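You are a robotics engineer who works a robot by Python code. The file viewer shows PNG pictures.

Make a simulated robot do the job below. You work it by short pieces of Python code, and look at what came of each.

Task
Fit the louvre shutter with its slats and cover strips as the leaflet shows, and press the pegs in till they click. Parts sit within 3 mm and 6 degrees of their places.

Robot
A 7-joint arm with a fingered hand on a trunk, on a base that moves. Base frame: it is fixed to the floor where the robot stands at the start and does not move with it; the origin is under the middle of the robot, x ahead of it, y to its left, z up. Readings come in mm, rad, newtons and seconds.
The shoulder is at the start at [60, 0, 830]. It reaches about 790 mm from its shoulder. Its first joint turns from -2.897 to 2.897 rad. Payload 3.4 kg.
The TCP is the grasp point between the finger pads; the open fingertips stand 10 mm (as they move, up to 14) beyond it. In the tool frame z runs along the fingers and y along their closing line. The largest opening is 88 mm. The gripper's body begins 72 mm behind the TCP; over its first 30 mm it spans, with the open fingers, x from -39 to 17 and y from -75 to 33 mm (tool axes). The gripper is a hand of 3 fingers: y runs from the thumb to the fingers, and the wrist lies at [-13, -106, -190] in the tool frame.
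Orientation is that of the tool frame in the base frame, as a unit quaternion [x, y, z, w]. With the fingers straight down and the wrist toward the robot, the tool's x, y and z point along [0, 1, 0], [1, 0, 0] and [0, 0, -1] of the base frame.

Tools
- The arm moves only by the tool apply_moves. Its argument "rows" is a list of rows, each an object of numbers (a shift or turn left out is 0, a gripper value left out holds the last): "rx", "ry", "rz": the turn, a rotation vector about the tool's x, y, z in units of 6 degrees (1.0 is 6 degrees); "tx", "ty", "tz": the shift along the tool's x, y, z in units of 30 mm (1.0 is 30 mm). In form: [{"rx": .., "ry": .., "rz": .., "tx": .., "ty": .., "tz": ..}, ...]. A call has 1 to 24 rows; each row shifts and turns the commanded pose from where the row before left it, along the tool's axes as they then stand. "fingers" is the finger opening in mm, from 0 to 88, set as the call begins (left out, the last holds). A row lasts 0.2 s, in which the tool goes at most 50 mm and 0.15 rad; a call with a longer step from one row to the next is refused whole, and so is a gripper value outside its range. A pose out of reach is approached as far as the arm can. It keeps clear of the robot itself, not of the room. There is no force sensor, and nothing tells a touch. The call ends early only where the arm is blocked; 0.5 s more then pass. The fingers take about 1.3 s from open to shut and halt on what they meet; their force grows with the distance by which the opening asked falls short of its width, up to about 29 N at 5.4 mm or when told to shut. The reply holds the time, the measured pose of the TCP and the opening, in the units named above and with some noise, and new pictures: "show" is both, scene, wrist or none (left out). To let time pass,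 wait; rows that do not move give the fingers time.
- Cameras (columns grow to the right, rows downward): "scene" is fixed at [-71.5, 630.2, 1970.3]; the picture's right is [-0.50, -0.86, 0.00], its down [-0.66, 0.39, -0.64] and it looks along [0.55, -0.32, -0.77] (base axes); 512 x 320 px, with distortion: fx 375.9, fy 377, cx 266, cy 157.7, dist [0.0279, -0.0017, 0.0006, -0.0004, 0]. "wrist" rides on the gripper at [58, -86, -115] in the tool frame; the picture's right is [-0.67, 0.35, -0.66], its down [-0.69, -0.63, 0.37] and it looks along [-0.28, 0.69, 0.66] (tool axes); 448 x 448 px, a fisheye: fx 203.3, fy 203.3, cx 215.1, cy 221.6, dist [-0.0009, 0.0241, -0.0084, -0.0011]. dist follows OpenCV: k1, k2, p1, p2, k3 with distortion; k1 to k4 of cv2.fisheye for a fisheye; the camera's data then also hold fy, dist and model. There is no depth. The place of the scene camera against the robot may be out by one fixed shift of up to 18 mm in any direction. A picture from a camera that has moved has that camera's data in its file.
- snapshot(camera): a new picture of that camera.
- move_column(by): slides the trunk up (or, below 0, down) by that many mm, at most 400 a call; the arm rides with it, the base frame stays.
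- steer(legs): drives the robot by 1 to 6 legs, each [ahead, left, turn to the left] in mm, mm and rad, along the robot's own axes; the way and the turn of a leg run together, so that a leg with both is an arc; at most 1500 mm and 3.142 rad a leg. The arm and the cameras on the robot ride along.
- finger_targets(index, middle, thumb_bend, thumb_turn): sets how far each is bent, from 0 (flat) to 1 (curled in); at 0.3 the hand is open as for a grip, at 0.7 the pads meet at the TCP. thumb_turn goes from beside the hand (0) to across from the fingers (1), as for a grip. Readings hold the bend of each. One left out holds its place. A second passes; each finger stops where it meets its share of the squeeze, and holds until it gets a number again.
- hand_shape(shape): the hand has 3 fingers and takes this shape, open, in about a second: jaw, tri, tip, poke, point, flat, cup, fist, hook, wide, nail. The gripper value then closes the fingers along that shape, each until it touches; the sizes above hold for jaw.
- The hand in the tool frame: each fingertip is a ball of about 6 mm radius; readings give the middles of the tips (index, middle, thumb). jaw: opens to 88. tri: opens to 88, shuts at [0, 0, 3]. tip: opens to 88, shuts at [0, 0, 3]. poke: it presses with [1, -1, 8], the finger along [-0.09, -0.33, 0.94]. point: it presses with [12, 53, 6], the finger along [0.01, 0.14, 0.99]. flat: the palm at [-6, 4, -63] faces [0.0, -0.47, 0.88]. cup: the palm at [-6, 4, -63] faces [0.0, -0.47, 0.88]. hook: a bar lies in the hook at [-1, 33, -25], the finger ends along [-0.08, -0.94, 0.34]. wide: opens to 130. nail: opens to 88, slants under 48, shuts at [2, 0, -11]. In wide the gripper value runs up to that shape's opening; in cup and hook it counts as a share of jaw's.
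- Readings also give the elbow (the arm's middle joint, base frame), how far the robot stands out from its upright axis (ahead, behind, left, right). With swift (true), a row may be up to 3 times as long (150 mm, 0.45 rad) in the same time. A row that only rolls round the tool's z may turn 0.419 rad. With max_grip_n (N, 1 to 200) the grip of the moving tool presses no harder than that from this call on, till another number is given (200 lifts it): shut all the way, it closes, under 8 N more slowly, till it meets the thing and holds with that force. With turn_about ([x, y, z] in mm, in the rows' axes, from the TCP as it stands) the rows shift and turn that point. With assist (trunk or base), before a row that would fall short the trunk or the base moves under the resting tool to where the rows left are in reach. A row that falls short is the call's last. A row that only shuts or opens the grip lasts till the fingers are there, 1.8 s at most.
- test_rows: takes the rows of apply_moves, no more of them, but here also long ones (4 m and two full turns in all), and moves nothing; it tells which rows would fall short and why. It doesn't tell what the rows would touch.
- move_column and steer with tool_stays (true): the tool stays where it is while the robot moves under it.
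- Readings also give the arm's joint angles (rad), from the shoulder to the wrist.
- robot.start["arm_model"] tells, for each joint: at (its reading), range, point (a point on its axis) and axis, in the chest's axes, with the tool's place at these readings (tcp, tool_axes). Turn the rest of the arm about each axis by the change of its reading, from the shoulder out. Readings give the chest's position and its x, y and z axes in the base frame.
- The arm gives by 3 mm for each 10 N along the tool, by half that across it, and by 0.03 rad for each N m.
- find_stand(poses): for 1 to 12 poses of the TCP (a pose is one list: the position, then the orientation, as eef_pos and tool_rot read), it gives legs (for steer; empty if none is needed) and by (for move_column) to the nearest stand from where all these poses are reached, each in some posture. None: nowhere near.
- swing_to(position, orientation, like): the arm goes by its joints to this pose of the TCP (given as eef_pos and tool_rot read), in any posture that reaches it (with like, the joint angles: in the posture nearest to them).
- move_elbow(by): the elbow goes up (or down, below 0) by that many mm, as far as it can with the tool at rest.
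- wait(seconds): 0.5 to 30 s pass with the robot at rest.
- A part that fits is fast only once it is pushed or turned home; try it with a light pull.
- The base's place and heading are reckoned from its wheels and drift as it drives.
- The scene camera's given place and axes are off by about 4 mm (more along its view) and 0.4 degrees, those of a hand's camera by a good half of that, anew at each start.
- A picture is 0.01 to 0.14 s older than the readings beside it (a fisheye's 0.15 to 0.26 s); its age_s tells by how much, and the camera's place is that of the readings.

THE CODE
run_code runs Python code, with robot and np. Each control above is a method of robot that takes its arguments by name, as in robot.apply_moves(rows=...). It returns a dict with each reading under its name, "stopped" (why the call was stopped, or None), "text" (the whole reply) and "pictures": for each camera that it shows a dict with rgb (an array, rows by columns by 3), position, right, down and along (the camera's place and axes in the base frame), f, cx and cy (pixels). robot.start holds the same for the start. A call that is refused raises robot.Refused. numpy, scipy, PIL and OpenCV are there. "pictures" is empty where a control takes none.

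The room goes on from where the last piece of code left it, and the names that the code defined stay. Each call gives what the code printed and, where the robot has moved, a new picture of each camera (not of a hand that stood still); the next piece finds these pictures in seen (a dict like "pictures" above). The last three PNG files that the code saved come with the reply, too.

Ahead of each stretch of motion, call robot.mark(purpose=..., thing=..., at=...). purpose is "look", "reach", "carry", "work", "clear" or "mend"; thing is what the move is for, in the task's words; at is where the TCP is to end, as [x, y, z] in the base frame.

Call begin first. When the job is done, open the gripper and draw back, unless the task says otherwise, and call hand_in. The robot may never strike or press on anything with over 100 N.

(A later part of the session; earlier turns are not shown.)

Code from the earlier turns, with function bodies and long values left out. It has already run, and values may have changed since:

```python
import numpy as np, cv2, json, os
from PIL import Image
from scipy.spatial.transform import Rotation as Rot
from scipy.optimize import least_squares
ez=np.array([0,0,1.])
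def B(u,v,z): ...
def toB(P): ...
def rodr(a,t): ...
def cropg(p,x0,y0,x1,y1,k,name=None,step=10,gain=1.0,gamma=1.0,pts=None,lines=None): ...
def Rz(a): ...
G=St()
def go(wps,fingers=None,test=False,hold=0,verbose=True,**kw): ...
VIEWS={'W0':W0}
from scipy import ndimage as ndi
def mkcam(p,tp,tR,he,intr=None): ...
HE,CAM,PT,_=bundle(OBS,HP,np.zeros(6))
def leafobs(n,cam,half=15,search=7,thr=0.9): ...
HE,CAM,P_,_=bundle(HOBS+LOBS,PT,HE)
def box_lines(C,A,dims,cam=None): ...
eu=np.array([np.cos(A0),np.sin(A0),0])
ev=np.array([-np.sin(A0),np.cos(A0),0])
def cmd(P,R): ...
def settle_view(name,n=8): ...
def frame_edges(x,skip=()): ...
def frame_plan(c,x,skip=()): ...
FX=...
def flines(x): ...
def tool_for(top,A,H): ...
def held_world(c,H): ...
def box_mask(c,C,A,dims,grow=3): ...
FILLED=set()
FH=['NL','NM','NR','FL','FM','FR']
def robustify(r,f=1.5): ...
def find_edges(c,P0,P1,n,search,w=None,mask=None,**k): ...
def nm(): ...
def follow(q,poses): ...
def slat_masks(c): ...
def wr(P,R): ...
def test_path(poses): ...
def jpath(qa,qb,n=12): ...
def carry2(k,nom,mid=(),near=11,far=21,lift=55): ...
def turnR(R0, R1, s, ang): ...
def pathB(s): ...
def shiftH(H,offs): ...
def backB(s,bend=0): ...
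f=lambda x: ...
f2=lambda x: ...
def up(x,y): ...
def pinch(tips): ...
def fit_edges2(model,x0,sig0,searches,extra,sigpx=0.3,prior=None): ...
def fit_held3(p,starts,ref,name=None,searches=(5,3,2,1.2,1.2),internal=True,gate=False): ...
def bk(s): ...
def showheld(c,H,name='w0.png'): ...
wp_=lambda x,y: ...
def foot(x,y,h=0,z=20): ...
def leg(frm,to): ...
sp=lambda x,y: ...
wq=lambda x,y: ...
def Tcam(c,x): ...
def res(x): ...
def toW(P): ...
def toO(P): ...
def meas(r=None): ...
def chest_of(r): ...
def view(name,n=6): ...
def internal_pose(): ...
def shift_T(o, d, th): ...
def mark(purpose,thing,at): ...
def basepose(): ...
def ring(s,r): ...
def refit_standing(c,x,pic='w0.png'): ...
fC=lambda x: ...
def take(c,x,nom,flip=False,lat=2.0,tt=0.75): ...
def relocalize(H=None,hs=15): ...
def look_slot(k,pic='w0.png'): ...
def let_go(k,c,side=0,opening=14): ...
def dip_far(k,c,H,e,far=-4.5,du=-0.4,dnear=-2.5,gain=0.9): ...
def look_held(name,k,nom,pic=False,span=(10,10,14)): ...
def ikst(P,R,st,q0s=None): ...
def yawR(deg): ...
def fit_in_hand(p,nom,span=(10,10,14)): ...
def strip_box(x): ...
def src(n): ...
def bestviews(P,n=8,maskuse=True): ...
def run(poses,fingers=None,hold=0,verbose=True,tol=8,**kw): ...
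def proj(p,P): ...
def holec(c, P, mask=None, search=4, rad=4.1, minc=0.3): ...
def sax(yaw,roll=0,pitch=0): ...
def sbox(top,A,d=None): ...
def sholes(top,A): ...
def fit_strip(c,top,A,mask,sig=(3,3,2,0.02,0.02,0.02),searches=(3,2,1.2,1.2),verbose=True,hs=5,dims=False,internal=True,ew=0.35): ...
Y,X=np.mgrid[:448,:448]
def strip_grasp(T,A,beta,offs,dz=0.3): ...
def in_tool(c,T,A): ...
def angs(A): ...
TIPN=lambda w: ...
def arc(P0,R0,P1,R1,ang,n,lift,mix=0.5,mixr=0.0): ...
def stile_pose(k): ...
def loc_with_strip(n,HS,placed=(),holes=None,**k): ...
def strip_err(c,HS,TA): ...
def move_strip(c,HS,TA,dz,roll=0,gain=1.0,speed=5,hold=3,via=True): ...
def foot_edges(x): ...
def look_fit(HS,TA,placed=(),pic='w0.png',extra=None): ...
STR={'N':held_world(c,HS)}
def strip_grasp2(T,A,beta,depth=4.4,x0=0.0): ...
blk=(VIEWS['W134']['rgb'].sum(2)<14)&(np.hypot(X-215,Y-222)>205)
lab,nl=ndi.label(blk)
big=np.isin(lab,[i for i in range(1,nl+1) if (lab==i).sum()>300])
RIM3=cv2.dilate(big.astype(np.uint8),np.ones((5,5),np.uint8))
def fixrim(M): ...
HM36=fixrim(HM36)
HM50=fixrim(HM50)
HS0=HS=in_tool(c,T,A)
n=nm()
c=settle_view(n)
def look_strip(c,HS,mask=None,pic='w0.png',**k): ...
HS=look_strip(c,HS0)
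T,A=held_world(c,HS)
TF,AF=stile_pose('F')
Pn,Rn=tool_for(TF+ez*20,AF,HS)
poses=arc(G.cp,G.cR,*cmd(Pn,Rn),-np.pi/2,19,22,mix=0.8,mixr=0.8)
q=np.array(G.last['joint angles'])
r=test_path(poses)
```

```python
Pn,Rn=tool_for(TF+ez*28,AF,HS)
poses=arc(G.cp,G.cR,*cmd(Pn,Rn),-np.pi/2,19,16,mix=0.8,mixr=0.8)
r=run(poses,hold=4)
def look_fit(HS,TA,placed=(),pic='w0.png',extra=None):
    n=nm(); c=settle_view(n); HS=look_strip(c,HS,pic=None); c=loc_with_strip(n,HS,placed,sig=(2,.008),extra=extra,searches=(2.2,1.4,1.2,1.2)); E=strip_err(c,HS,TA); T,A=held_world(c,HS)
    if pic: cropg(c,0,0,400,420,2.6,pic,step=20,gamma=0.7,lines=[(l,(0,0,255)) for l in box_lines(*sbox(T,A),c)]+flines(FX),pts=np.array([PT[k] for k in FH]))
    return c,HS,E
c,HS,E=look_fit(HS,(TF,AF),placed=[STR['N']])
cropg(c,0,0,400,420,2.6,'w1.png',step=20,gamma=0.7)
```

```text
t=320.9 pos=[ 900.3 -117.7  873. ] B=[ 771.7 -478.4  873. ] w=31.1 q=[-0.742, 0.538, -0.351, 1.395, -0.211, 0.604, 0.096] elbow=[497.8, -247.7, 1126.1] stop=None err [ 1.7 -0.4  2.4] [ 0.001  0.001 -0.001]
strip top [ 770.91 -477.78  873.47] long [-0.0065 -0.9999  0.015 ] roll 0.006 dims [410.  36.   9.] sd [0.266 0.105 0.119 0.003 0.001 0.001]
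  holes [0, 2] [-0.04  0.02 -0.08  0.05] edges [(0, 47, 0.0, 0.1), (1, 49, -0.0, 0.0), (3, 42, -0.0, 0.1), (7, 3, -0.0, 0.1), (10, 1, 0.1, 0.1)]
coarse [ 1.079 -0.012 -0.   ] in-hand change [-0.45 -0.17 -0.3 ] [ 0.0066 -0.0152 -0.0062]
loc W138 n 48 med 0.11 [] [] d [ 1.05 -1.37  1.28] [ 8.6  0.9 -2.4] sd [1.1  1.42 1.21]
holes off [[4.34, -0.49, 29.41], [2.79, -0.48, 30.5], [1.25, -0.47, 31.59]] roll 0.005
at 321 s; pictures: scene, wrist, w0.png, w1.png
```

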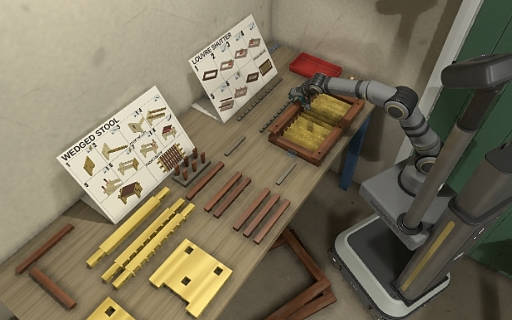

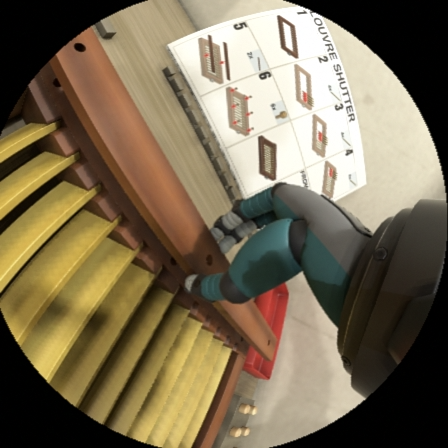

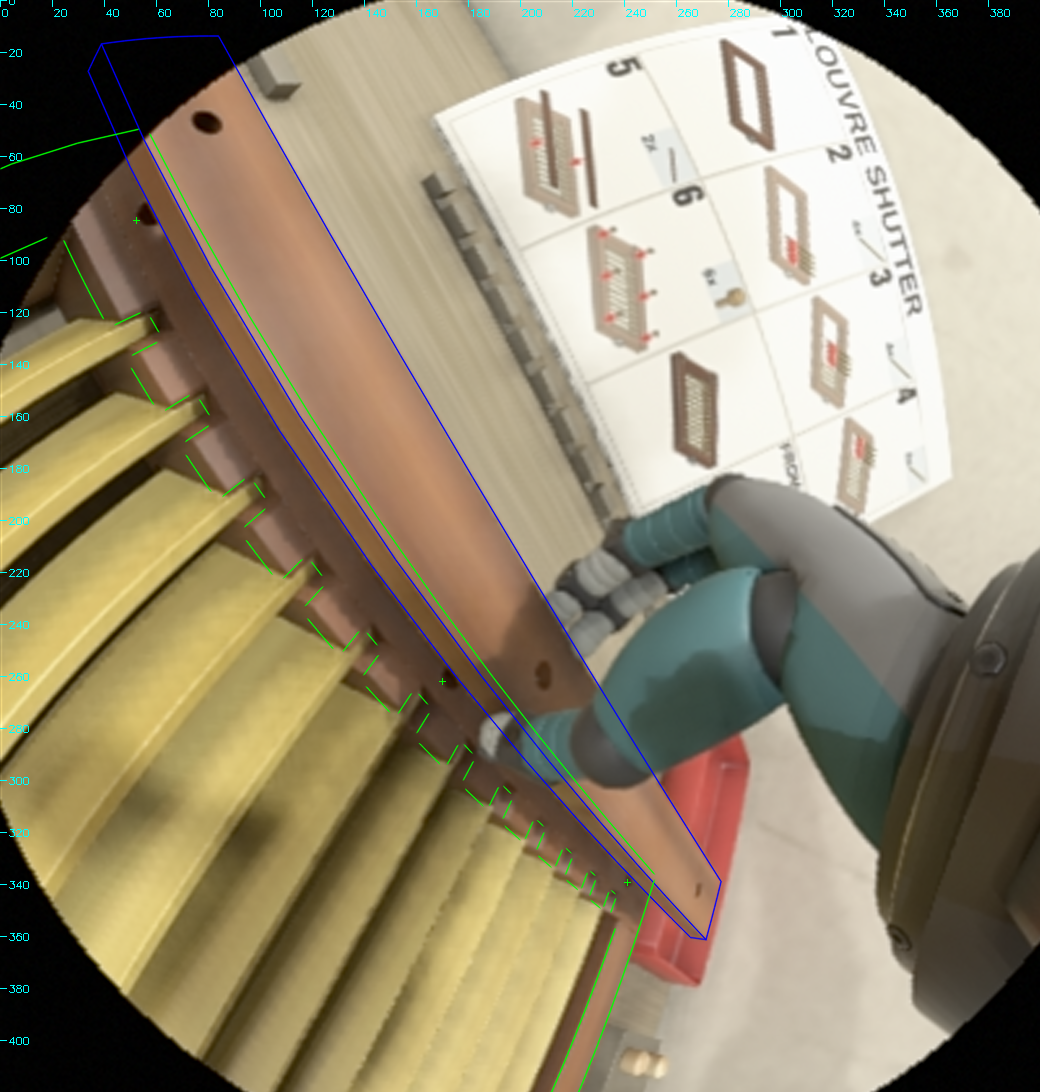

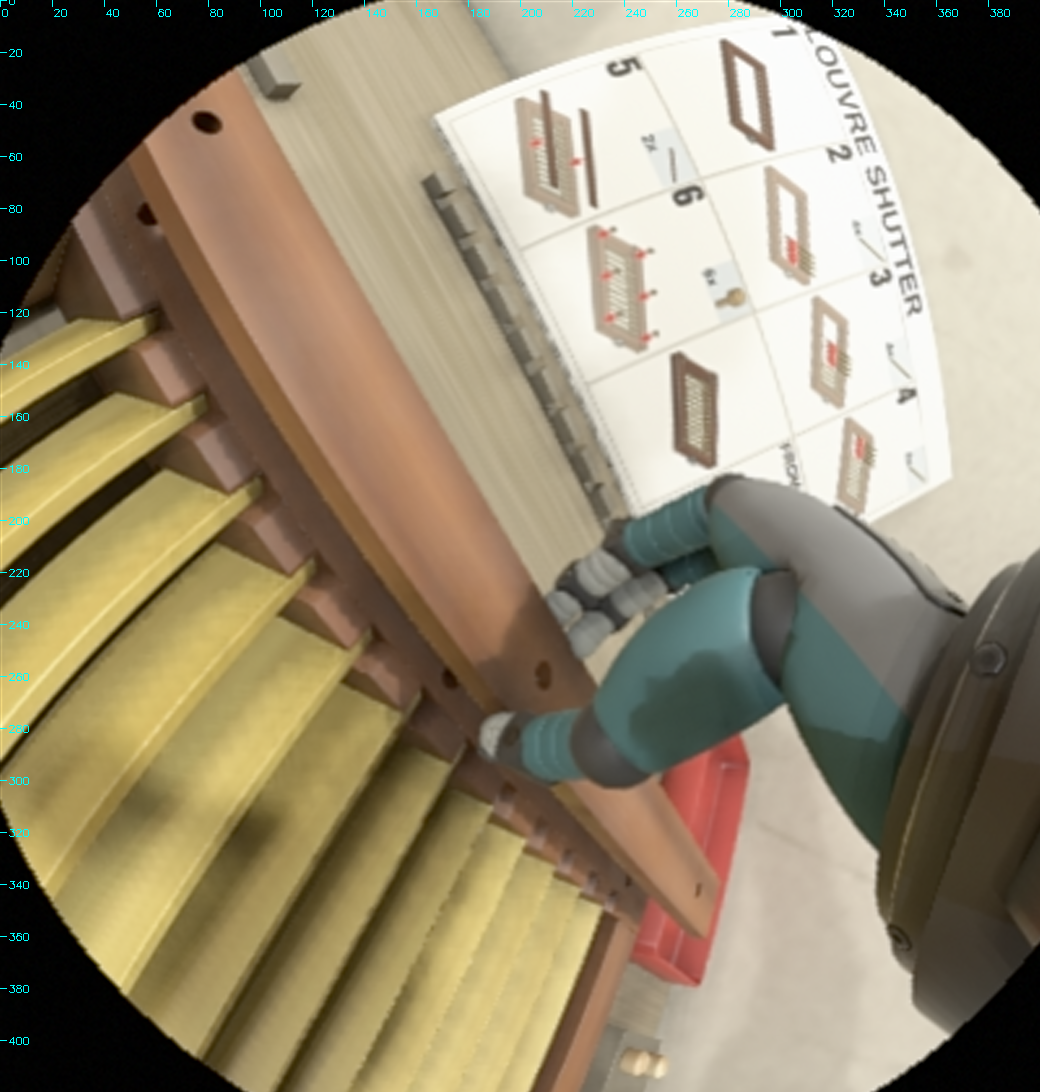

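```python
def loc2(name,mask,holes=(),manual=(),leaf=True,extra=None,searches=(2.2,1.4,1.2),sig=(2,.008),start=None,hs=4,lw=0.4,frame=True,verbose=True,HP=None,slatmask=True,ew=0.4):
    p=VIEWS[name]; tp0,tR0=start if start is not None else (p['tp'],p['tR']); HP=PT if HP is None else HP
    def cam(x):
        tp=tp0+x[:3]; tR=Rot.from_rotvec(x[3:6]).as_matrix()@tR0; c=mkcam(p,tp,tR,HE); c['tp2']=tp; c['tR2']=tR; return c
    x=np.zeros(6); sg=np.array([sig[0]]*3+[sig[1]]*3); E=frame_edges(FX,FILLED)
    lo=[(PT[k],uv,lw,k) for _,k,uv,_ in leafobs(name,cam(x),search=8,thr=0.9)] if leaf else []
    def pobs(c,se):
        o=[(HP[k],holec(c,HP[k],mask,search=se),0.12,k) for k in holes]
        return [a for a in o if a[1] is not None]+lo+[(np.asarray(P),np.asarray(uv,float),s,'man') for P,uv,s in manual]
    def pr(c,po): return (proj(c,[a[0] for a in po])-[a[1] for a in po]) if po else np.zeros((0,2))
    po=pobs(cam(x),hs); ws=lambda po:np.array([a[2] for a in po]).reshape(-1,1)
    if po: x=least_squares(lambda x:np.r_[robustify((pr(cam(x),po)/ws(po)).ravel(),6),x/sg],x,x_scale=sg).x
    m2=mask|slat_masks(cam(x)) if slatmask else mask
    for se in searches:
        c=cam(x); po=pobs(c,2.0); segs=[(c,E[i][0],E[i][1],n,None) for i,n in frame_plan(c,FX,FILLED)] if frame else []
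        if extra is not None: segs+=[(c,*s) for s in extra]
        Q=[];U=[];N=[]
        for s in segs:
            for f in find_edges(*s[:4],se,s[4],m2): Q.append(s[1]+f[0]*(s[2]-s[1])); U.append(f[1]); N.append(f[2])
        Q,U,N=np.array(Q).reshape(-1,3),np.array(U).reshape(-1,2),np.array(N).reshape(-1,2)
        er=lambda c:((proj(c,Q)-U)*N).sum(1) if len(Q) else np.zeros(0)
        def res(x):
            c=cam(x); return np.r_[robustify(er(c)/ew,0.8),robustify((pr(c,po)/ws(po)).ravel(),2.5),x/sg]
        s=least_squares(res,x,x_scale=sg); x=s.x
    c=cam(x); CAM[name]=c; sd=np.sqrt(np.diag(np.linalg.inv(s.jac.T@s.jac))); G.eq=(Q,U,N)
    if verbose:
        print('loc',name,'n',len(Q),'med %.2f'%(np.median(abs(er(c))) if len(Q) else 0),'d',toB(c['tp2']-p['tp']).round(2),(toB(Rot.from_matrix(c['tR2']@p['tR'].T).as_rotvec())*1e3).round(1),'sd',sd[:3].round(2))
        print('   ',' '.join('%s(%.2f,%.2f)'%(a[3],*e) for a,e in zip(po,pr(c,po))))
    return c
n='W138'; c=CAM[n]; m=HM36|box_mask(c,*sbox(*held_world(c,HS)),grow=2)
man=[(PT['FL'],(57.5,82),1.0),(PT['FM'],(173.4,261.0),0.5),(PT['FR'],(241.7,339),0.5)]
c=loc2(n,m,manual=man); E=strip_err(c,HS,(TF,AF)); T,A=held_world(c,HS)
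ring_=lambda P,r=4.1:[P+r*(np.cos(t)*eu+np.sin(t)*ev) for t in np.linspace(0,2*np.pi,13)]
im=cropg(c,20,60,200,290,4.6,'w0.png',step=20,gamma=0.6,lines=flines(FX)+[ring_(PT[k]) for k in FH],pts=G.eq[0])
im=cropg(c,150,240,290,420,6,'w1.png',step=20,gamma=0.6,lines=flines(FX)+[ring_(PT[k]) for k in FH])
```

```text
loc W138 n 72 med 0.10 d [-1.56 -0.39 -0.13] [-0.3 -0.4  1. ] sd [0.23 0.25 0.2 ]
    Ld2(-0.08,0.12) Ld3(-0.04,0.05) Ld4(-0.08,0.02) Ld5(0.06,0.00) Ld6(0.07,-0.02) Lf1a(-0.11,0.11) Lf1b(-0.02,0.15) Lf2a(-0.06,0.03) Lf2b(0.10,0.02) Lf3a(0.10,-0.02) Lf3b(0.08,-0.05) Lf4(0.04,-0.20) Lpeg(0.00,0.02) Lx2(0.10,0.15) Lf5a(0.01,0.01) Lf5b(0.14,0.07) Lf6a(0.03,0.00) Lf6b(0.14,-0.16) Lf7a(0.24,-0.09) Lt1(-0.01,0.12) Lt2(-0.02,0.09) Lt3(-0.11,0.10) man(-0.10,-0.28) man(-0.35,-0.82) man(-0.16,-0.80)
holes off [[1.15, 0.49, 26.5], [0.19, 0.51, 29.09], [-0.78, 0.53, 31.68]] roll 0.006
at 321 s; pictures: w0.png, w1.png
```

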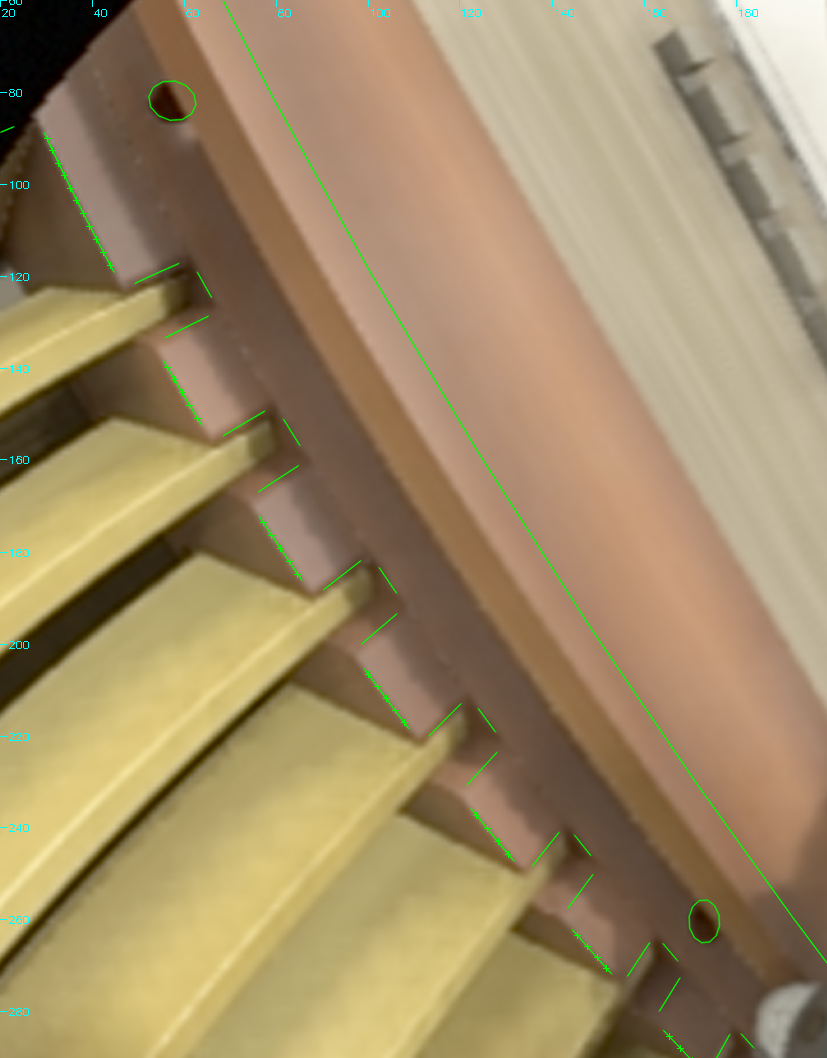

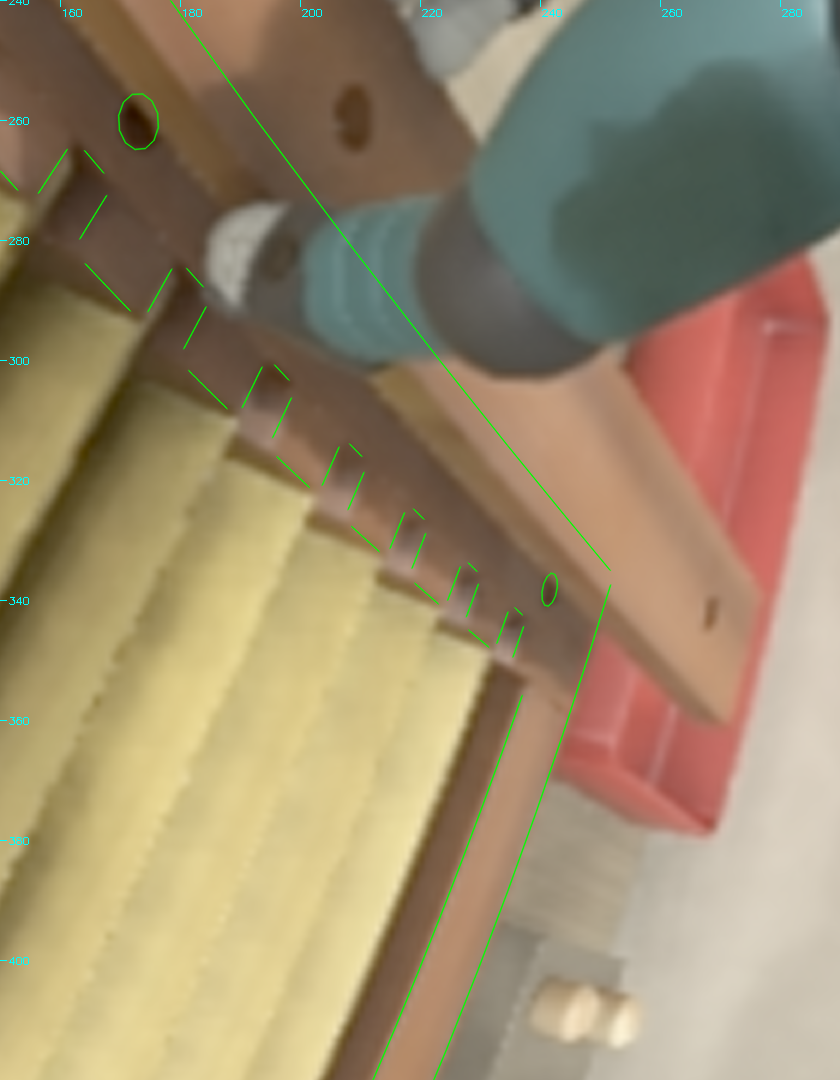

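```python
def look_fit(HS,TA,placed=(),pic='w0.png',extra=None,mask=None):
    n=nm(); c=settle_view(n); HS=look_strip(c,HS,pic=None,mask=mask); m=(HM36 if mask is None else mask)|box_mask(c,*sbox(*held_world(c,HS)),grow=2)
    for T,A in placed: m=m|box_mask(c,*sbox(T,A),grow=3)
    c=loc2(n,m,lw=0.2,extra=extra,verbose=False); p=VIEWS[n]; print(n,'edges',len(G.eq[0]),'d',toB(c['tp2']-p['tp']).round(2))
    E=strip_err(c,HS,TA); T,A=held_world(c,HS)
    if pic: cropg(c,20,20,320,400,2.8,pic,step=20,gamma=0.7,lines=[(l,(0,0,255)) for l in box_lines(*sbox(T,A),c)]+flines(FX))
    return c,HS,E
r=move_strip(c,HS,(TF,AF),3.5,roll=0.0,gain=0.8,speed=6)
c,HS,E=look_fit(HS,(TF,AF))
T,A=held_world(c,HS); print('tips in strip',((c['tp2']+TIPN(32)@c['tR2'].T-T)@A).round(1))
```

```text
move [ -0.15  -0.4  -25.6 ] [0.0122 0.0048 0.0045]
t=323.1 pos=[ 898.3 -118.7  846.7] B=[ 769.5 -478.5  846.7] w=30.7 q=[-0.74, 0.565, -0.351, 1.436, -0.213, 0.541, 0.117] elbow=[502.4, -240.9, 1117.5] stop=None err [-0.4 -0.1  1.7] [-0.004  0.001 -0.005]
strip top [ 769.06 -478.08  847.56] long [-0.0145 -0.9999 -0.0004] roll 0.011 dims [410.  36.   9.] sd [0.272 0.106 0.119 0.003 0.001 0.001]
  holes [0, 2] [ 0.01 -0.    0.02 -0.03] edges [(0, 41, 0.0, 0.1), (1, 51, 0.0, 0.0), (3, 42, -0.0, 0.1), (7, 3, -0.1, 0.1), (10, 1, 0.2, 0.2)]
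coarse [ 1.054  0.006 -0.006] in-hand change [ 0.06 -0.34  0.43] [ 0.0105  0.0081 -0.009 ]
W139 edges 65 d [-0.64 -1.15 -0.08]
holes off [[1.53, -0.57, 3.06], [-0.75, -0.55, 3.23], [-3.03, -0.54, 3.4]] roll 0.012
tips in strip [[ -4.   23.   -6.5]
 [  9.4  23.6  -2. ]
 [  1.1 -21.8  -3.6]]
at 323 s; pictures: scene, wrist, w0.png
```

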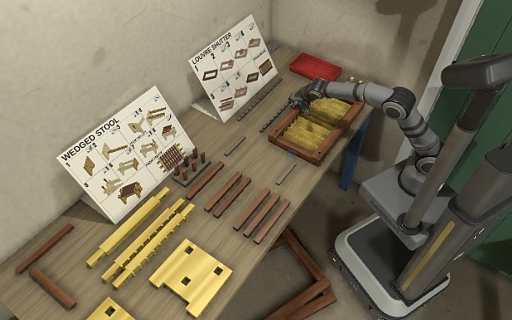

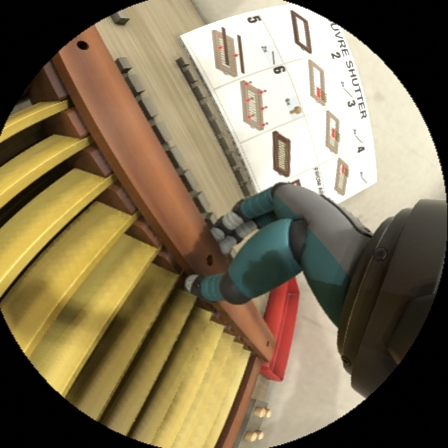

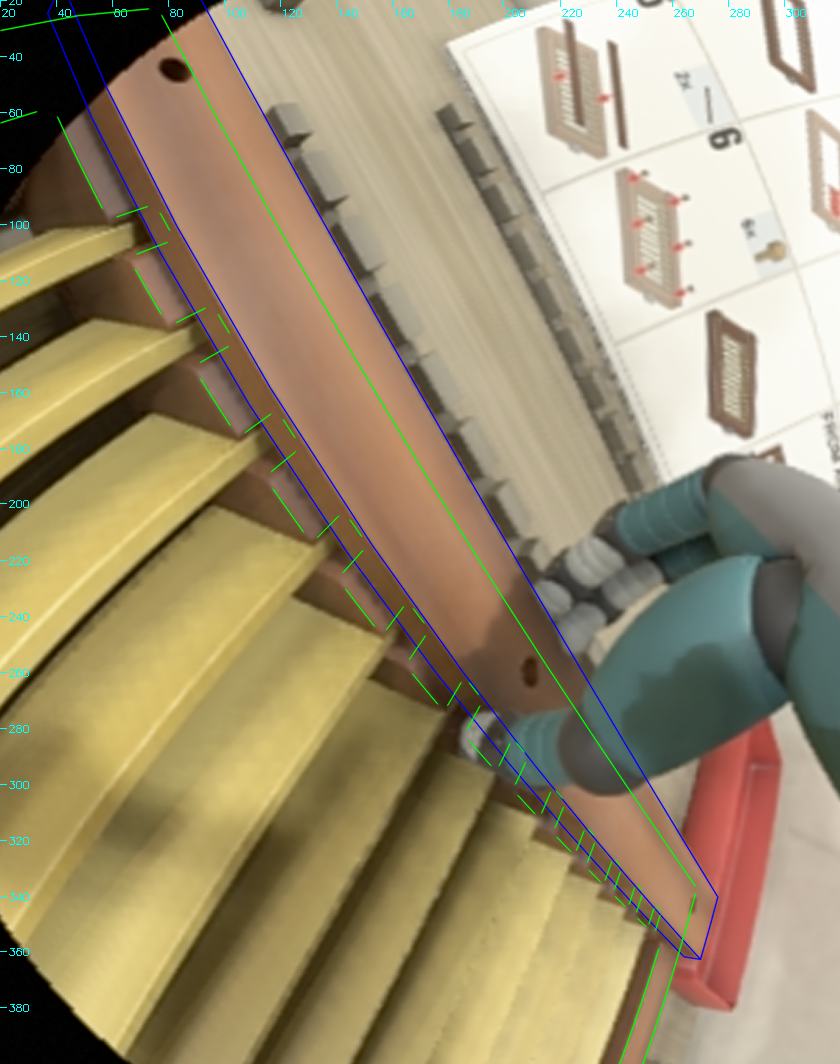

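```python
Rn=Rz(0.0115)@G.cR
r=go([(G.cp+B(0.5,0.3,-0.6),Rn,1,0.006),(G.cp+B(0.5,0.3,-2.6),Rn,1.2)],hold=3)
c,HS,E=look_fit(HS,(TF,AF))
```

```text
t=325.1 pos=[ 899.4 -119.4  843.2] B=[ 770.2 -479.6  843.2] w=30.9 q=[-0.728, 0.569, -0.339, 1.436, -0.208, 0.529, 0.094] elbow=[502.8, -241.5, 1117.0] stop=None err [-0.2 -1.5  0.8] [-0.006  0.002 -0.   ]
strip top [ 769.81 -480.02  844.5 ] long [ 0.0087 -1.     -0.0007] roll -0.001 dims [410.  36.   9.] sd [0.07  0.047 0.052 0.002 0.001 0.   ]
  holes [0, 1, 2] [ 0.07 -0.    0.09 -0.11 -0.09  0.1 ] edges [(0, 47, 0.2, 0.2), (1, 52, 0.0, 0.1), (3, 42, 0.0, 0.1), (7, 3, -1.0, 1.0), (10, 1, -0.2, 0.2)]
coarse [1.04  0.    0.012] in-hand change [ 0.6   0.03 -0.28] [-0.011   0.0026  0.0085]
W140 edges 64 d [-0.2  -0.38  0.31]
holes off [[-1.42, -1.74, 0.63], [0.44, -1.73, 0.56], [2.31, -1.72, 0.49]] roll 0.000
at 325 s; pictures: scene, wrist, w0.png
```

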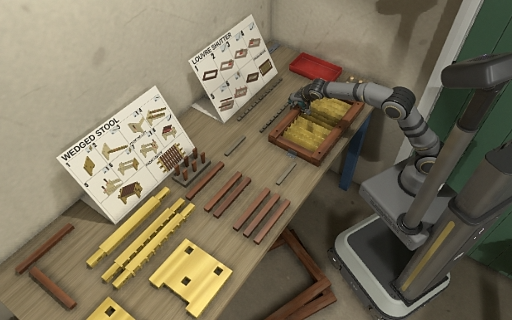

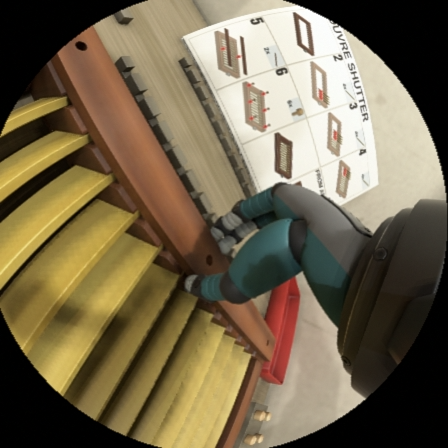

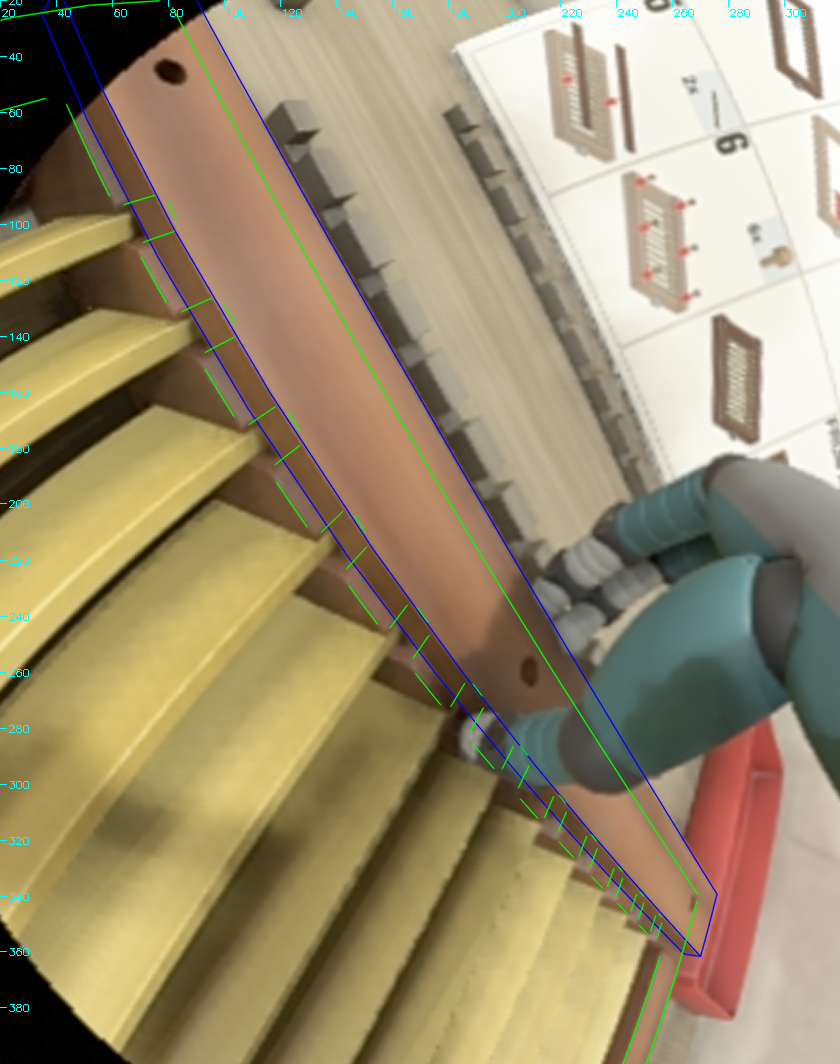

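```python
r=go([(G.cp+B(-0.2,0.6,-0.1),Rz(-0.007)@G.cR,1,0.004)],hold=3)
c,HS,E=look_fit(HS,(TF,AF))
```

```text
t=326.7 pos=[ 900.2 -118.   842.5] B=[ 771.5 -478.7  842.5] w=30.0 q=[-0.737, 0.569, -0.347, 1.442, -0.211, 0.522, 0.112] elbow=[498.4, -239.7, 1120.2] stop=None err [ 1.3 -1.2  0.2] [-0.003 -0.004 -0.001]
strip top [ 770.48 -478.91  844.13] long [ 0.0053 -1.     -0.0023] roll 0.005 dims [410.  36.   9.] sd [0.102 0.085 0.1   0.002 0.001 0.001]
  holes [0, 1] [ 0.12 -0.02  0.1  -0.12] edges [(0, 45, 0.3, 0.3), (1, 52, 0.0, 0.0), (3, 42, 0.05, 0.1), (7, 2, 0.15, 0.15), (10, 1, -0.1, 0.1)]
coarse [ 0.967 -0.006  0.006] in-hand change [0.05 0.09 0.16] [-0.0004 -0.0027  0.0036]
W141 edges 64 d [-0.71 -0.66  0.51]
holes off [[-0.44, -0.9, 0.68], [0.61, -0.9, 0.39], [1.66, -0.89, 0.11]] roll 0.006
at 327 s; pictures: scene, wrist, w0.png
```

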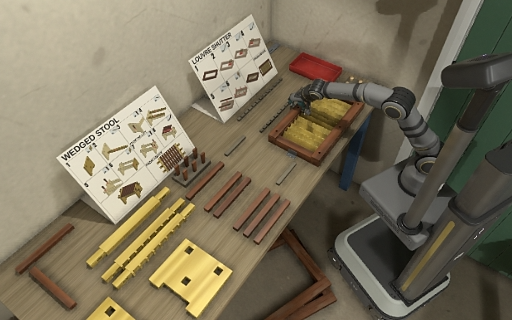

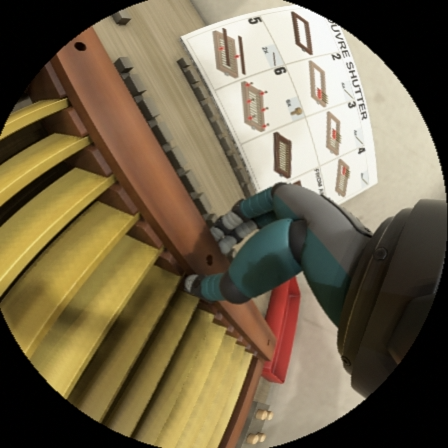

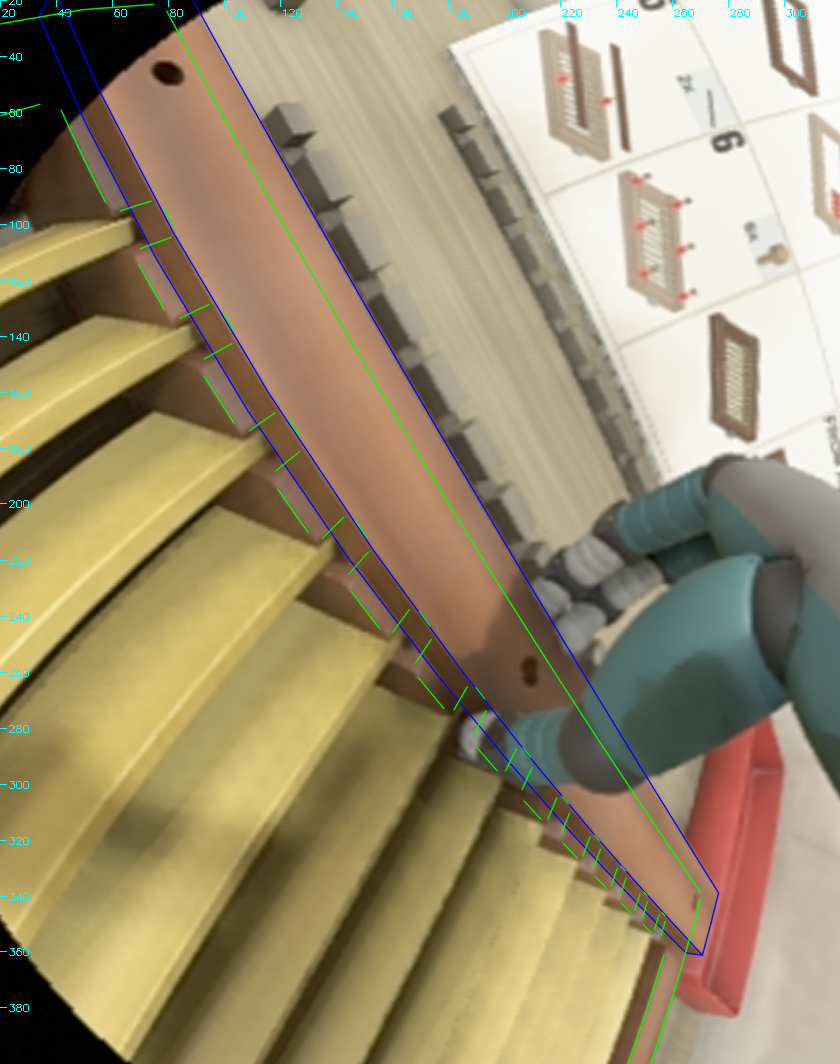

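```python
r=go([(G.cp+B(-0.5,0.7,0),Rz(-0.006)@G.cR,1,0.004)],hold=3)
c,HS,E=look_fit(HS,(TF,AF))
```

```text
t=328.3 pos=[ 898.9 -118.7  843.2] B=[ 770.  -478.8  843.2] w=30.1 q=[-0.738, 0.567, -0.347, 1.445, -0.211, 0.522, 0.113] elbow=[500.4, -241.7, 1120.0] stop=None err [ 0.4 -2.   0.9] [-0.003 -0.004  0.005]
strip top [ 770.17 -478.25  844.01] long [-0.0022 -1.      0.0029] roll 0.010 dims [410.  36.   9.] sd [0.287 0.115 0.128 0.003 0.001 0.001]
  holes [0, 2] [ 0.05 -0.01  0.06 -0.11] edges [(0, 45, 0.1, 0.2), (1, 51, -0.0, 0.09), (3, 42, 0.0, 0.1), (7, 3, 0.3, 0.3), (10, 1, -0.0, 0.0)]
coarse [ 1.048  0.    -0.   ] in-hand change [-0.87  0.3  -0.44] [ 0.0048 -0.0046 -0.0066]
W142 edges 66 d [-0.61 -0.11  0.43]
holes off [[0.52, 0.33, -0.29], [0.39, 0.33, 0.19], [0.26, 0.33, 0.67]] roll 0.011
at 328 s; pictures: scene, wrist, w0.png
```

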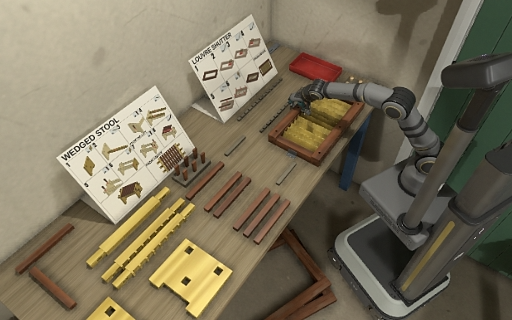

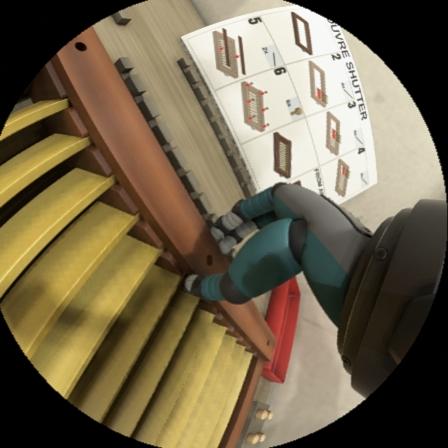

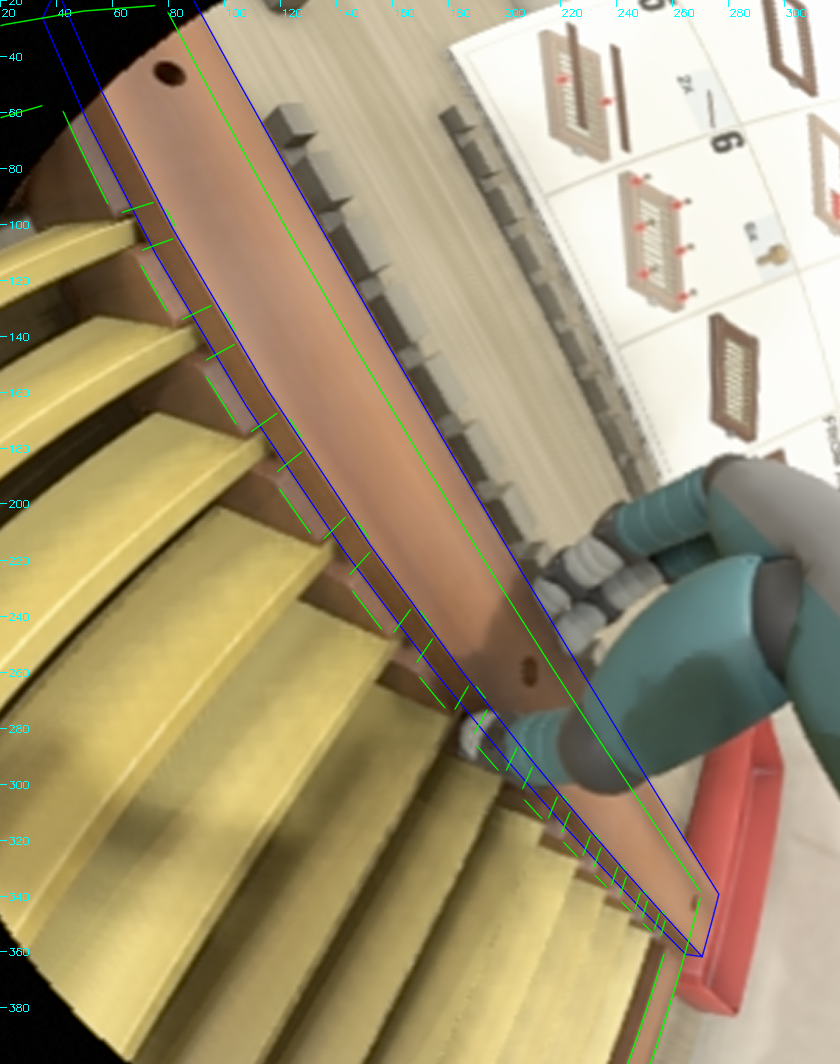

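```python
mark('clear','cover strip',G.cp+ez*30)
r=run([(G.cp,G.cR)],fingers=44,hold=2)
c,HS,E=look_fit(HS,(TF,AF))
cropg(c,150,200,300,380,6,'w1.png',step=20,gamma=0.6)
```

```text
t=329.8 pos=[ 898.1 -118.7  843.8] B=[ 769.3 -478.4  843.8] w=44.5 q=[-0.74, 0.565, -0.349, 1.449, -0.213, 0.52, 0.115] elbow=[500.4, -241.7, 1120.0] stop=None err [-0.4 -1.7  1.5] [-0.003 -0.004  0.005]
strip top [ 769.63 -477.6   843.68] long [-0.0077 -1.      0.0019] roll 0.015 dims [410.  36.   9.] sd [0.287 0.175 0.2   0.004 0.001 0.001]
  holes [0] [-0.02  0.01] edges [(0, 45, 0.01, 0.1), (1, 51, -0.0, 0.0), (3, 42, 0.01, 0.11), (7, 3, 0.01, 0.02), (10, 1, -0.18, 0.18)]
coarse [ 0.966  0.    -0.   ] in-hand change [0.   0.56 0.09] [ 0.0056  0.0011 -0.0058]
W143 edges 63 d [-0.08 -0.59  0.25]
holes off [[1.5, 0.49, -0.6], [0.38, 0.5, -0.31], [-0.75, 0.5, -0.02]] roll 0.017
at 330 s; pictures: scene, wrist, w0.png, w1.png
```

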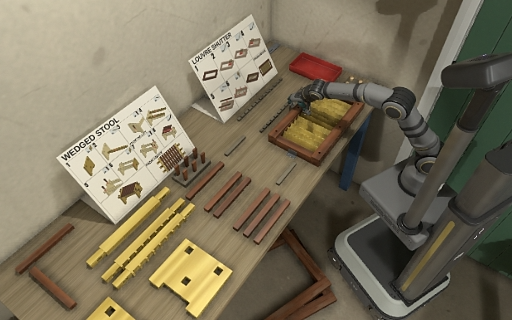

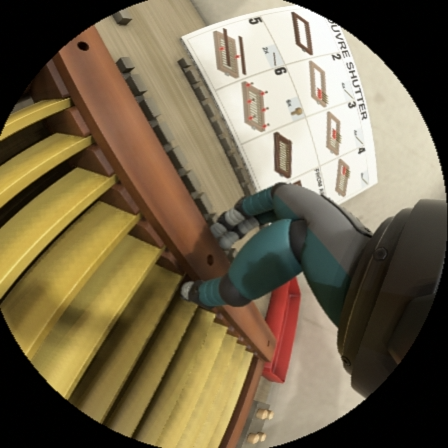

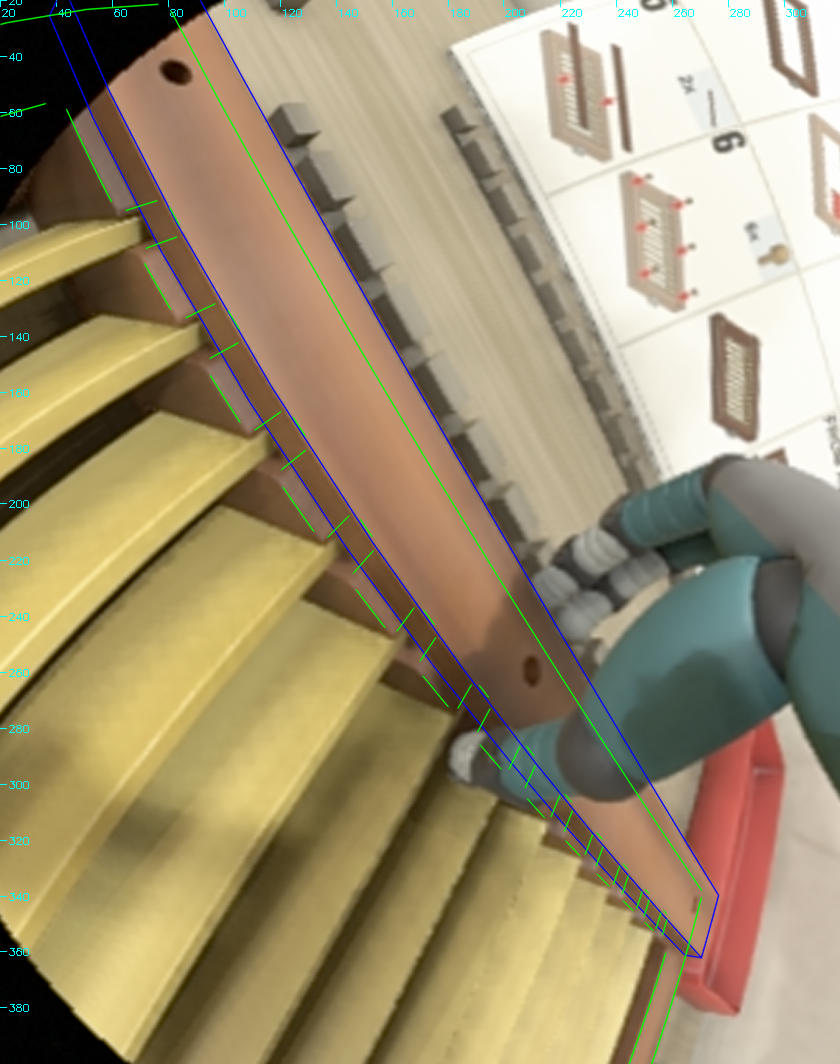

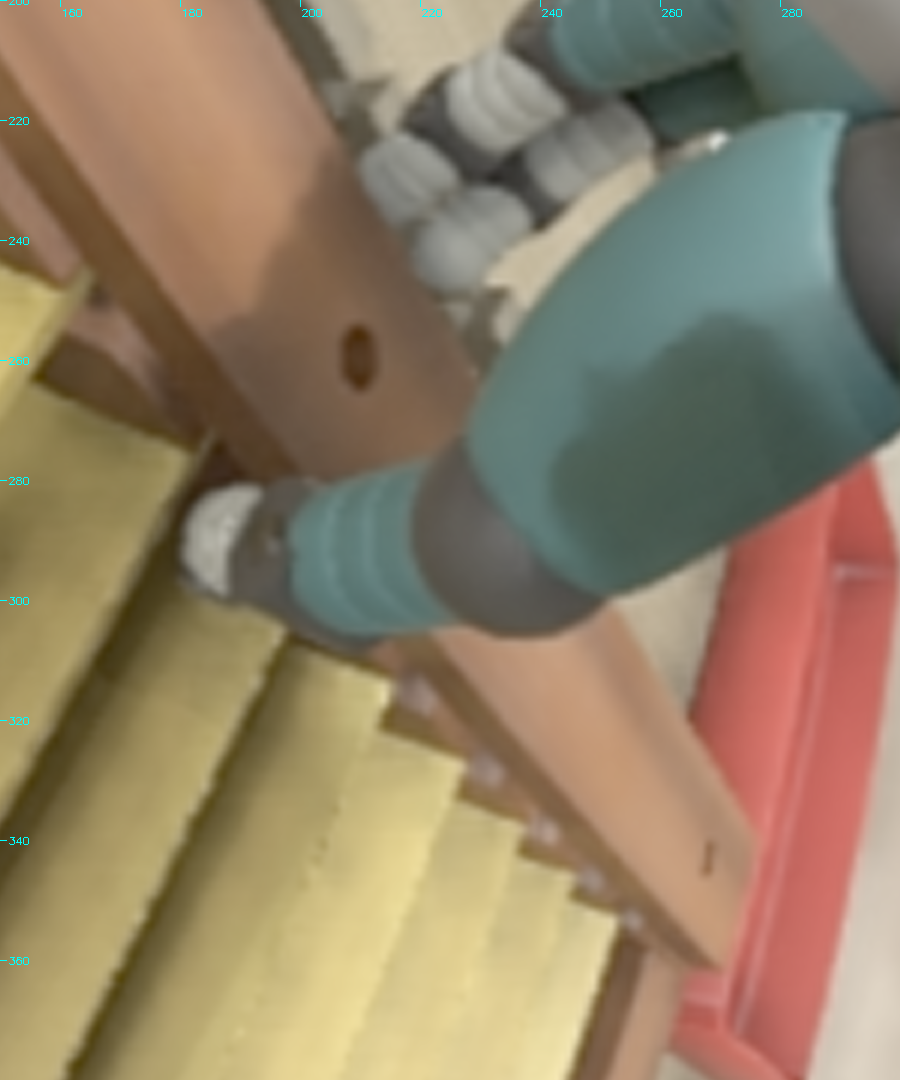

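```python
_holec=holec
def holec(c,P,mask=None,search=4,rad=4.1,minc=0.18): return _holec(c,P,mask,search,rad,minc)
T,A=held_world(c,HS); T,A=fit_strip(c,T,A,HM36,sig=(3,3,3,0.01,0.01,0.03)); print(toB(sholes(T,A)-sholes(TF,AF)).round(2)); STR['F']=(T,A)
PG0=[(u,v) for u in(578,625,670) for v in(-760,-806)]
vs=[o[1] for o in bestviews(B(625,-783,825),200)]
for k in vs: 
    cc=CAM[k]; print(k,toB(cc['position']).round(0),round(np.linalg.norm(cc['position']-B(625,-783,825))),cc.get('locq'),end=' | ')
ims=[]
for k in ['W33','W29','W41','W116','W132','W71']:
    if k not in CAM: continue
    cc=CAM[k]; uv=proj(cc,B(625,-783,825))[0]; s=9000/np.linalg.norm(cc['position']-B(625,-783,825))*1.6
    im=cropg(cc,uv[0]-s,uv[1]-s,uv[0]+s,uv[1]+s,180/s,None,step=0,pts=np.array([B(u,v,830) for u,v in PG0])); ims.append(cv2.resize(im,(360,360)))
Image.fromarray(np.vstack([np.hstack(ims[:3]),np.hstack(ims[3:6])])).save('a.png')
```

```text
strip top [ 769.29 -478.23  844.27] long [-0.0076 -1.      0.0034] roll 0.015 dims [410.  36.   9.] sd [0.276 0.106 0.12  0.003 0.001 0.001]
  holes [0, 2] [-0.02  0.02 -0.06 -0.  ] edges [(0, 42, 0.09, 0.1), (1, 51, -0.01, 0.09), (3, 41, -0.09, 0.11), (7, 3, 0.41, 0.41), (10, 1, 0.1, 0.1)]
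[[ 1.45  0.44 -0.55]
 [ 0.12  0.45  0.02]
 [-1.2   0.45  0.6 ]]
W33 [ 680. -640. 1016.] 245 None | W31 [ 645. -634. 1020.] 246 None | W29 [ 607. -608.  999.] 248 None | W27 [ 682. -635. 1018.] 250 None | W32 [ 672. -634. 1021.] 251 None | W34 [ 680. -639. 1026.] 253 None | W35 [ 680. -639. 1025.] 253 None | W28 [ 688. -623. 1013.] 255 None | W30 [ 611. -592.  995.] 256 None | W41 [ 692. -605. 1002.] 260 (146, np.float64(0.1028984784501307), 2) | W36 [ 689. -620. 1020.] 262 (138, np.float64(0.20122796856928427), 3) | W37 [ 689. -620. 1020.] 262 None | W38 [ 689. -620. 1020.] 262 (145, np.float64(0.16146564752353193), 3) | W39 [ 689. -611. 1014.] 263 (143, np.float64(0.1947805760304685), 3) | W40 [ 693. -611. 1012.] 263 (153, np.float64(0.1713154836682976), 3) | W22 [ 683. -607. 1015.] 266 None | W42 [ 694. -597. 1004.] 267 (137, np.float64(0.10715493103109187), 3) | W43 [ 701. -591.  996.] 268 (144, np.float64(0.1973525944246712), 3) | W24 [ 678. -579.  992.] 269 None | W25 [ 678. -579.  992.] 269 None | W44 [ 701. -584.  988.] 269 (151, np.float64(0.1982581205346641), 3) | W45 [ 701. -584.  988.] 269 (139, np.float64(0.19130587778962316), 2) | W23 [ 678. -593. 1013.] 272 None | W14 [ 660. -567. 1001.] 281 None | W15 [ 658. -553.  983.] 281 None | W16 [ 659. -553.  982.] 281 None | W13 [ 659. -575. 1012.] 282 None | W11 [ 653. -579. 1019.] 283 None | W12 [ 653. -578. 1019.] 284 None | W17 [ 707. -553.  981.] 290 None | W18 [ 707. -552.  981.] 291 None | W73 [ 681. -504. 1016.] 343 (140, np.float64(0.10607368230529544), 3) | W74 [ 682. -480.  998.] 354 (147, np.float64(0.10755807884237906), 3) | W77 [ 685. -481. 1000.] 354 (132, np.float64(0.1536301852053201), 3) | W76 [ 685. -469.  987.] 358 (141, np.float64(0.19328260467151212), 3) | W75 [ 687. -469.  986.] 359 (144, np.float64(0.15045765538818953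), 3) | W69 [ 685. -478. 1014.] 364 (168, np.float64(0.10251511617382589), 3) | W70 [ 680. -468. 1006.] 367 (174, np.float64(0.10949336321489378), 3) | W72 [ 685. -466. 1003.] 368 (165, np.float64(0.17613246945352307), 3) | W71 [ 686. -457.  990.] 371 (180, np.float64(0.178584251847895), 3) | W65 [ 695. -467. 1014.] 374 (208, np.float64(0.19314692416679952), 3) | W68 [ 700. -439. 1001.] 394 (185, np.float64(0.12274941252543892), 2) | W66 [ 690. -436. 1002.] 395 (194, np.float64(0.11264140501487022), 2) | W67 [ 699. -429.  989.] 397 (204, np.float64(0.10403795636931887), 2) | W58 [ 691. -431. 1017.] 406 (248, np.float64(0.19442388587402032), 2) | W130 [ 475. -422.  953.] 411 (139, np.float64(0.10315440671904946), 2) | W126 [ 478. -421.  959.] 413 (141, np.float64(0.10095861606572283), 1) | W3 [ 556. -493. 1114.] 415 None | W59 [ 692. -412.  999.] 415 (227, np.float64(0.10896017007240644), 2) | W125 [ 480. -418.  977.] 421 (184, np.float64(0.10103471121270893), 2) | W60 [ 699. -400.  986.] 422 (228, np.float64(0.10450905306122985), 4) | W62 [ 697. -403.  994.] 422 (200, np.float64(0.10170256661998842), 3) | W61 [ 697. -393.  983.] 427 (222, np.float64(0.11654930047975008), 3) | W110 [ 676. -422. 1054.] 430 (172, np.float64(0.09968060746344877), 2) | W115 [ 692. -398. 1007.] 431 (196, np.float64(0.192724485827764), 5) | W116 [ 693. -398. 1008.] 431 None | W111 [ 687. -400. 1014.] 432 None | W112 [ 686. -399. 1015.] 433 (212, np.float64(0.1879921883641989), 6) | W113 [ 685. -393. 1004.] 433 (225, np.float64(0.20186798897029617), 5) | W114 [ 693. -386.  994.] 436 (224, np.float64(0.1925469894660555), 5) | W95 [ 653. -351. 1006.] 469 (219, np.float64(0.1110832353739204), 5) | W94 [ 654. -351. 1009.] 471 (214, np.float64(0.13842398213977858), 4) | W96 [ 649. -344.  997.] 472 (228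, np.float64(0.1545894526462705), 5) | W103 [ 662. -343.  997.] 473 (212, np.float64(0.1929161616913338), 5) | W97 [ 658. -337.  986.] 475 (230, np.float64(0.19498529921277863), 5) | W98 [ 664. -340.  995.] 476 (221, np.float64(0.11935088106446456), 5) | W99 [ 667. -338.  992.] 477 (229, np.float64(0.1968112959428452), 5) | W100 [ 666. -334.  983.] 478 None | W101 [ 667. -333.  983.] 478 (232, np.float64(0.20221218683825898), 5) | W102 [ 662. -333.  984.] 479 (233, np.float64(0.1368733943038644), 5) | W93 [ 626. -360. 1070.] 489 (178, np.float64(0.14791985088368198), 4) | W85 [ 752. -326.  993.] 503 (181, np.float64(0.1879310695091588), 4) | W86 [ 767. -323.  978.] 505 (186, np.float64(0.19488367885288604), 4) | W87 [ 765. -318.  968.] 506 (189, np.float64(0.20295175752134642), 4) | W89 [ 768. -314.  963.] 509 (173, np.float64(0.19715006455056172), 4) | W79 [ 681. -314. 1017.] 510 (213, np.float64(0.19660403522640765), 5) | W88 [ 768. -304.  951.] 515 (194, np.float64(0.18922909061305948), 3) | W4 [ 710. -336. 1068.] 516 None | W80 [ 663. -294.  999.] 521 (214, np.float64(0.1987225638238928), 3) | W82 [ 670. -294.  999.] 521 (195, np.float64(0.19945267092899988), 4) | W2 [ 373. -423. 1112.] 525 None | W81 [ 670. -285.  987.] 526 (219, np.float64(0.21685400653071765), 3) | W7 [ 893. -228.  963.] 631 None | W8 [ 893. -228.  958.] 631 None | W9 [ 892. -227.  957.] 631 None | W10 [ 893. -227. 1015.] 645 None | W6 [ 888. -229. 1034.] 647 None | W0 [  74. -301. 1221.] 832 None | W104 [ 807.    8. 1039.] 839 None | W1 [ 311.  -48. 1112.] 849 None | W109 [ 705.  296. 1113.] 1120 None | W90 [ 720.  531. 1008.] 1330 None |
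at 330 s; pictures: a.png
```

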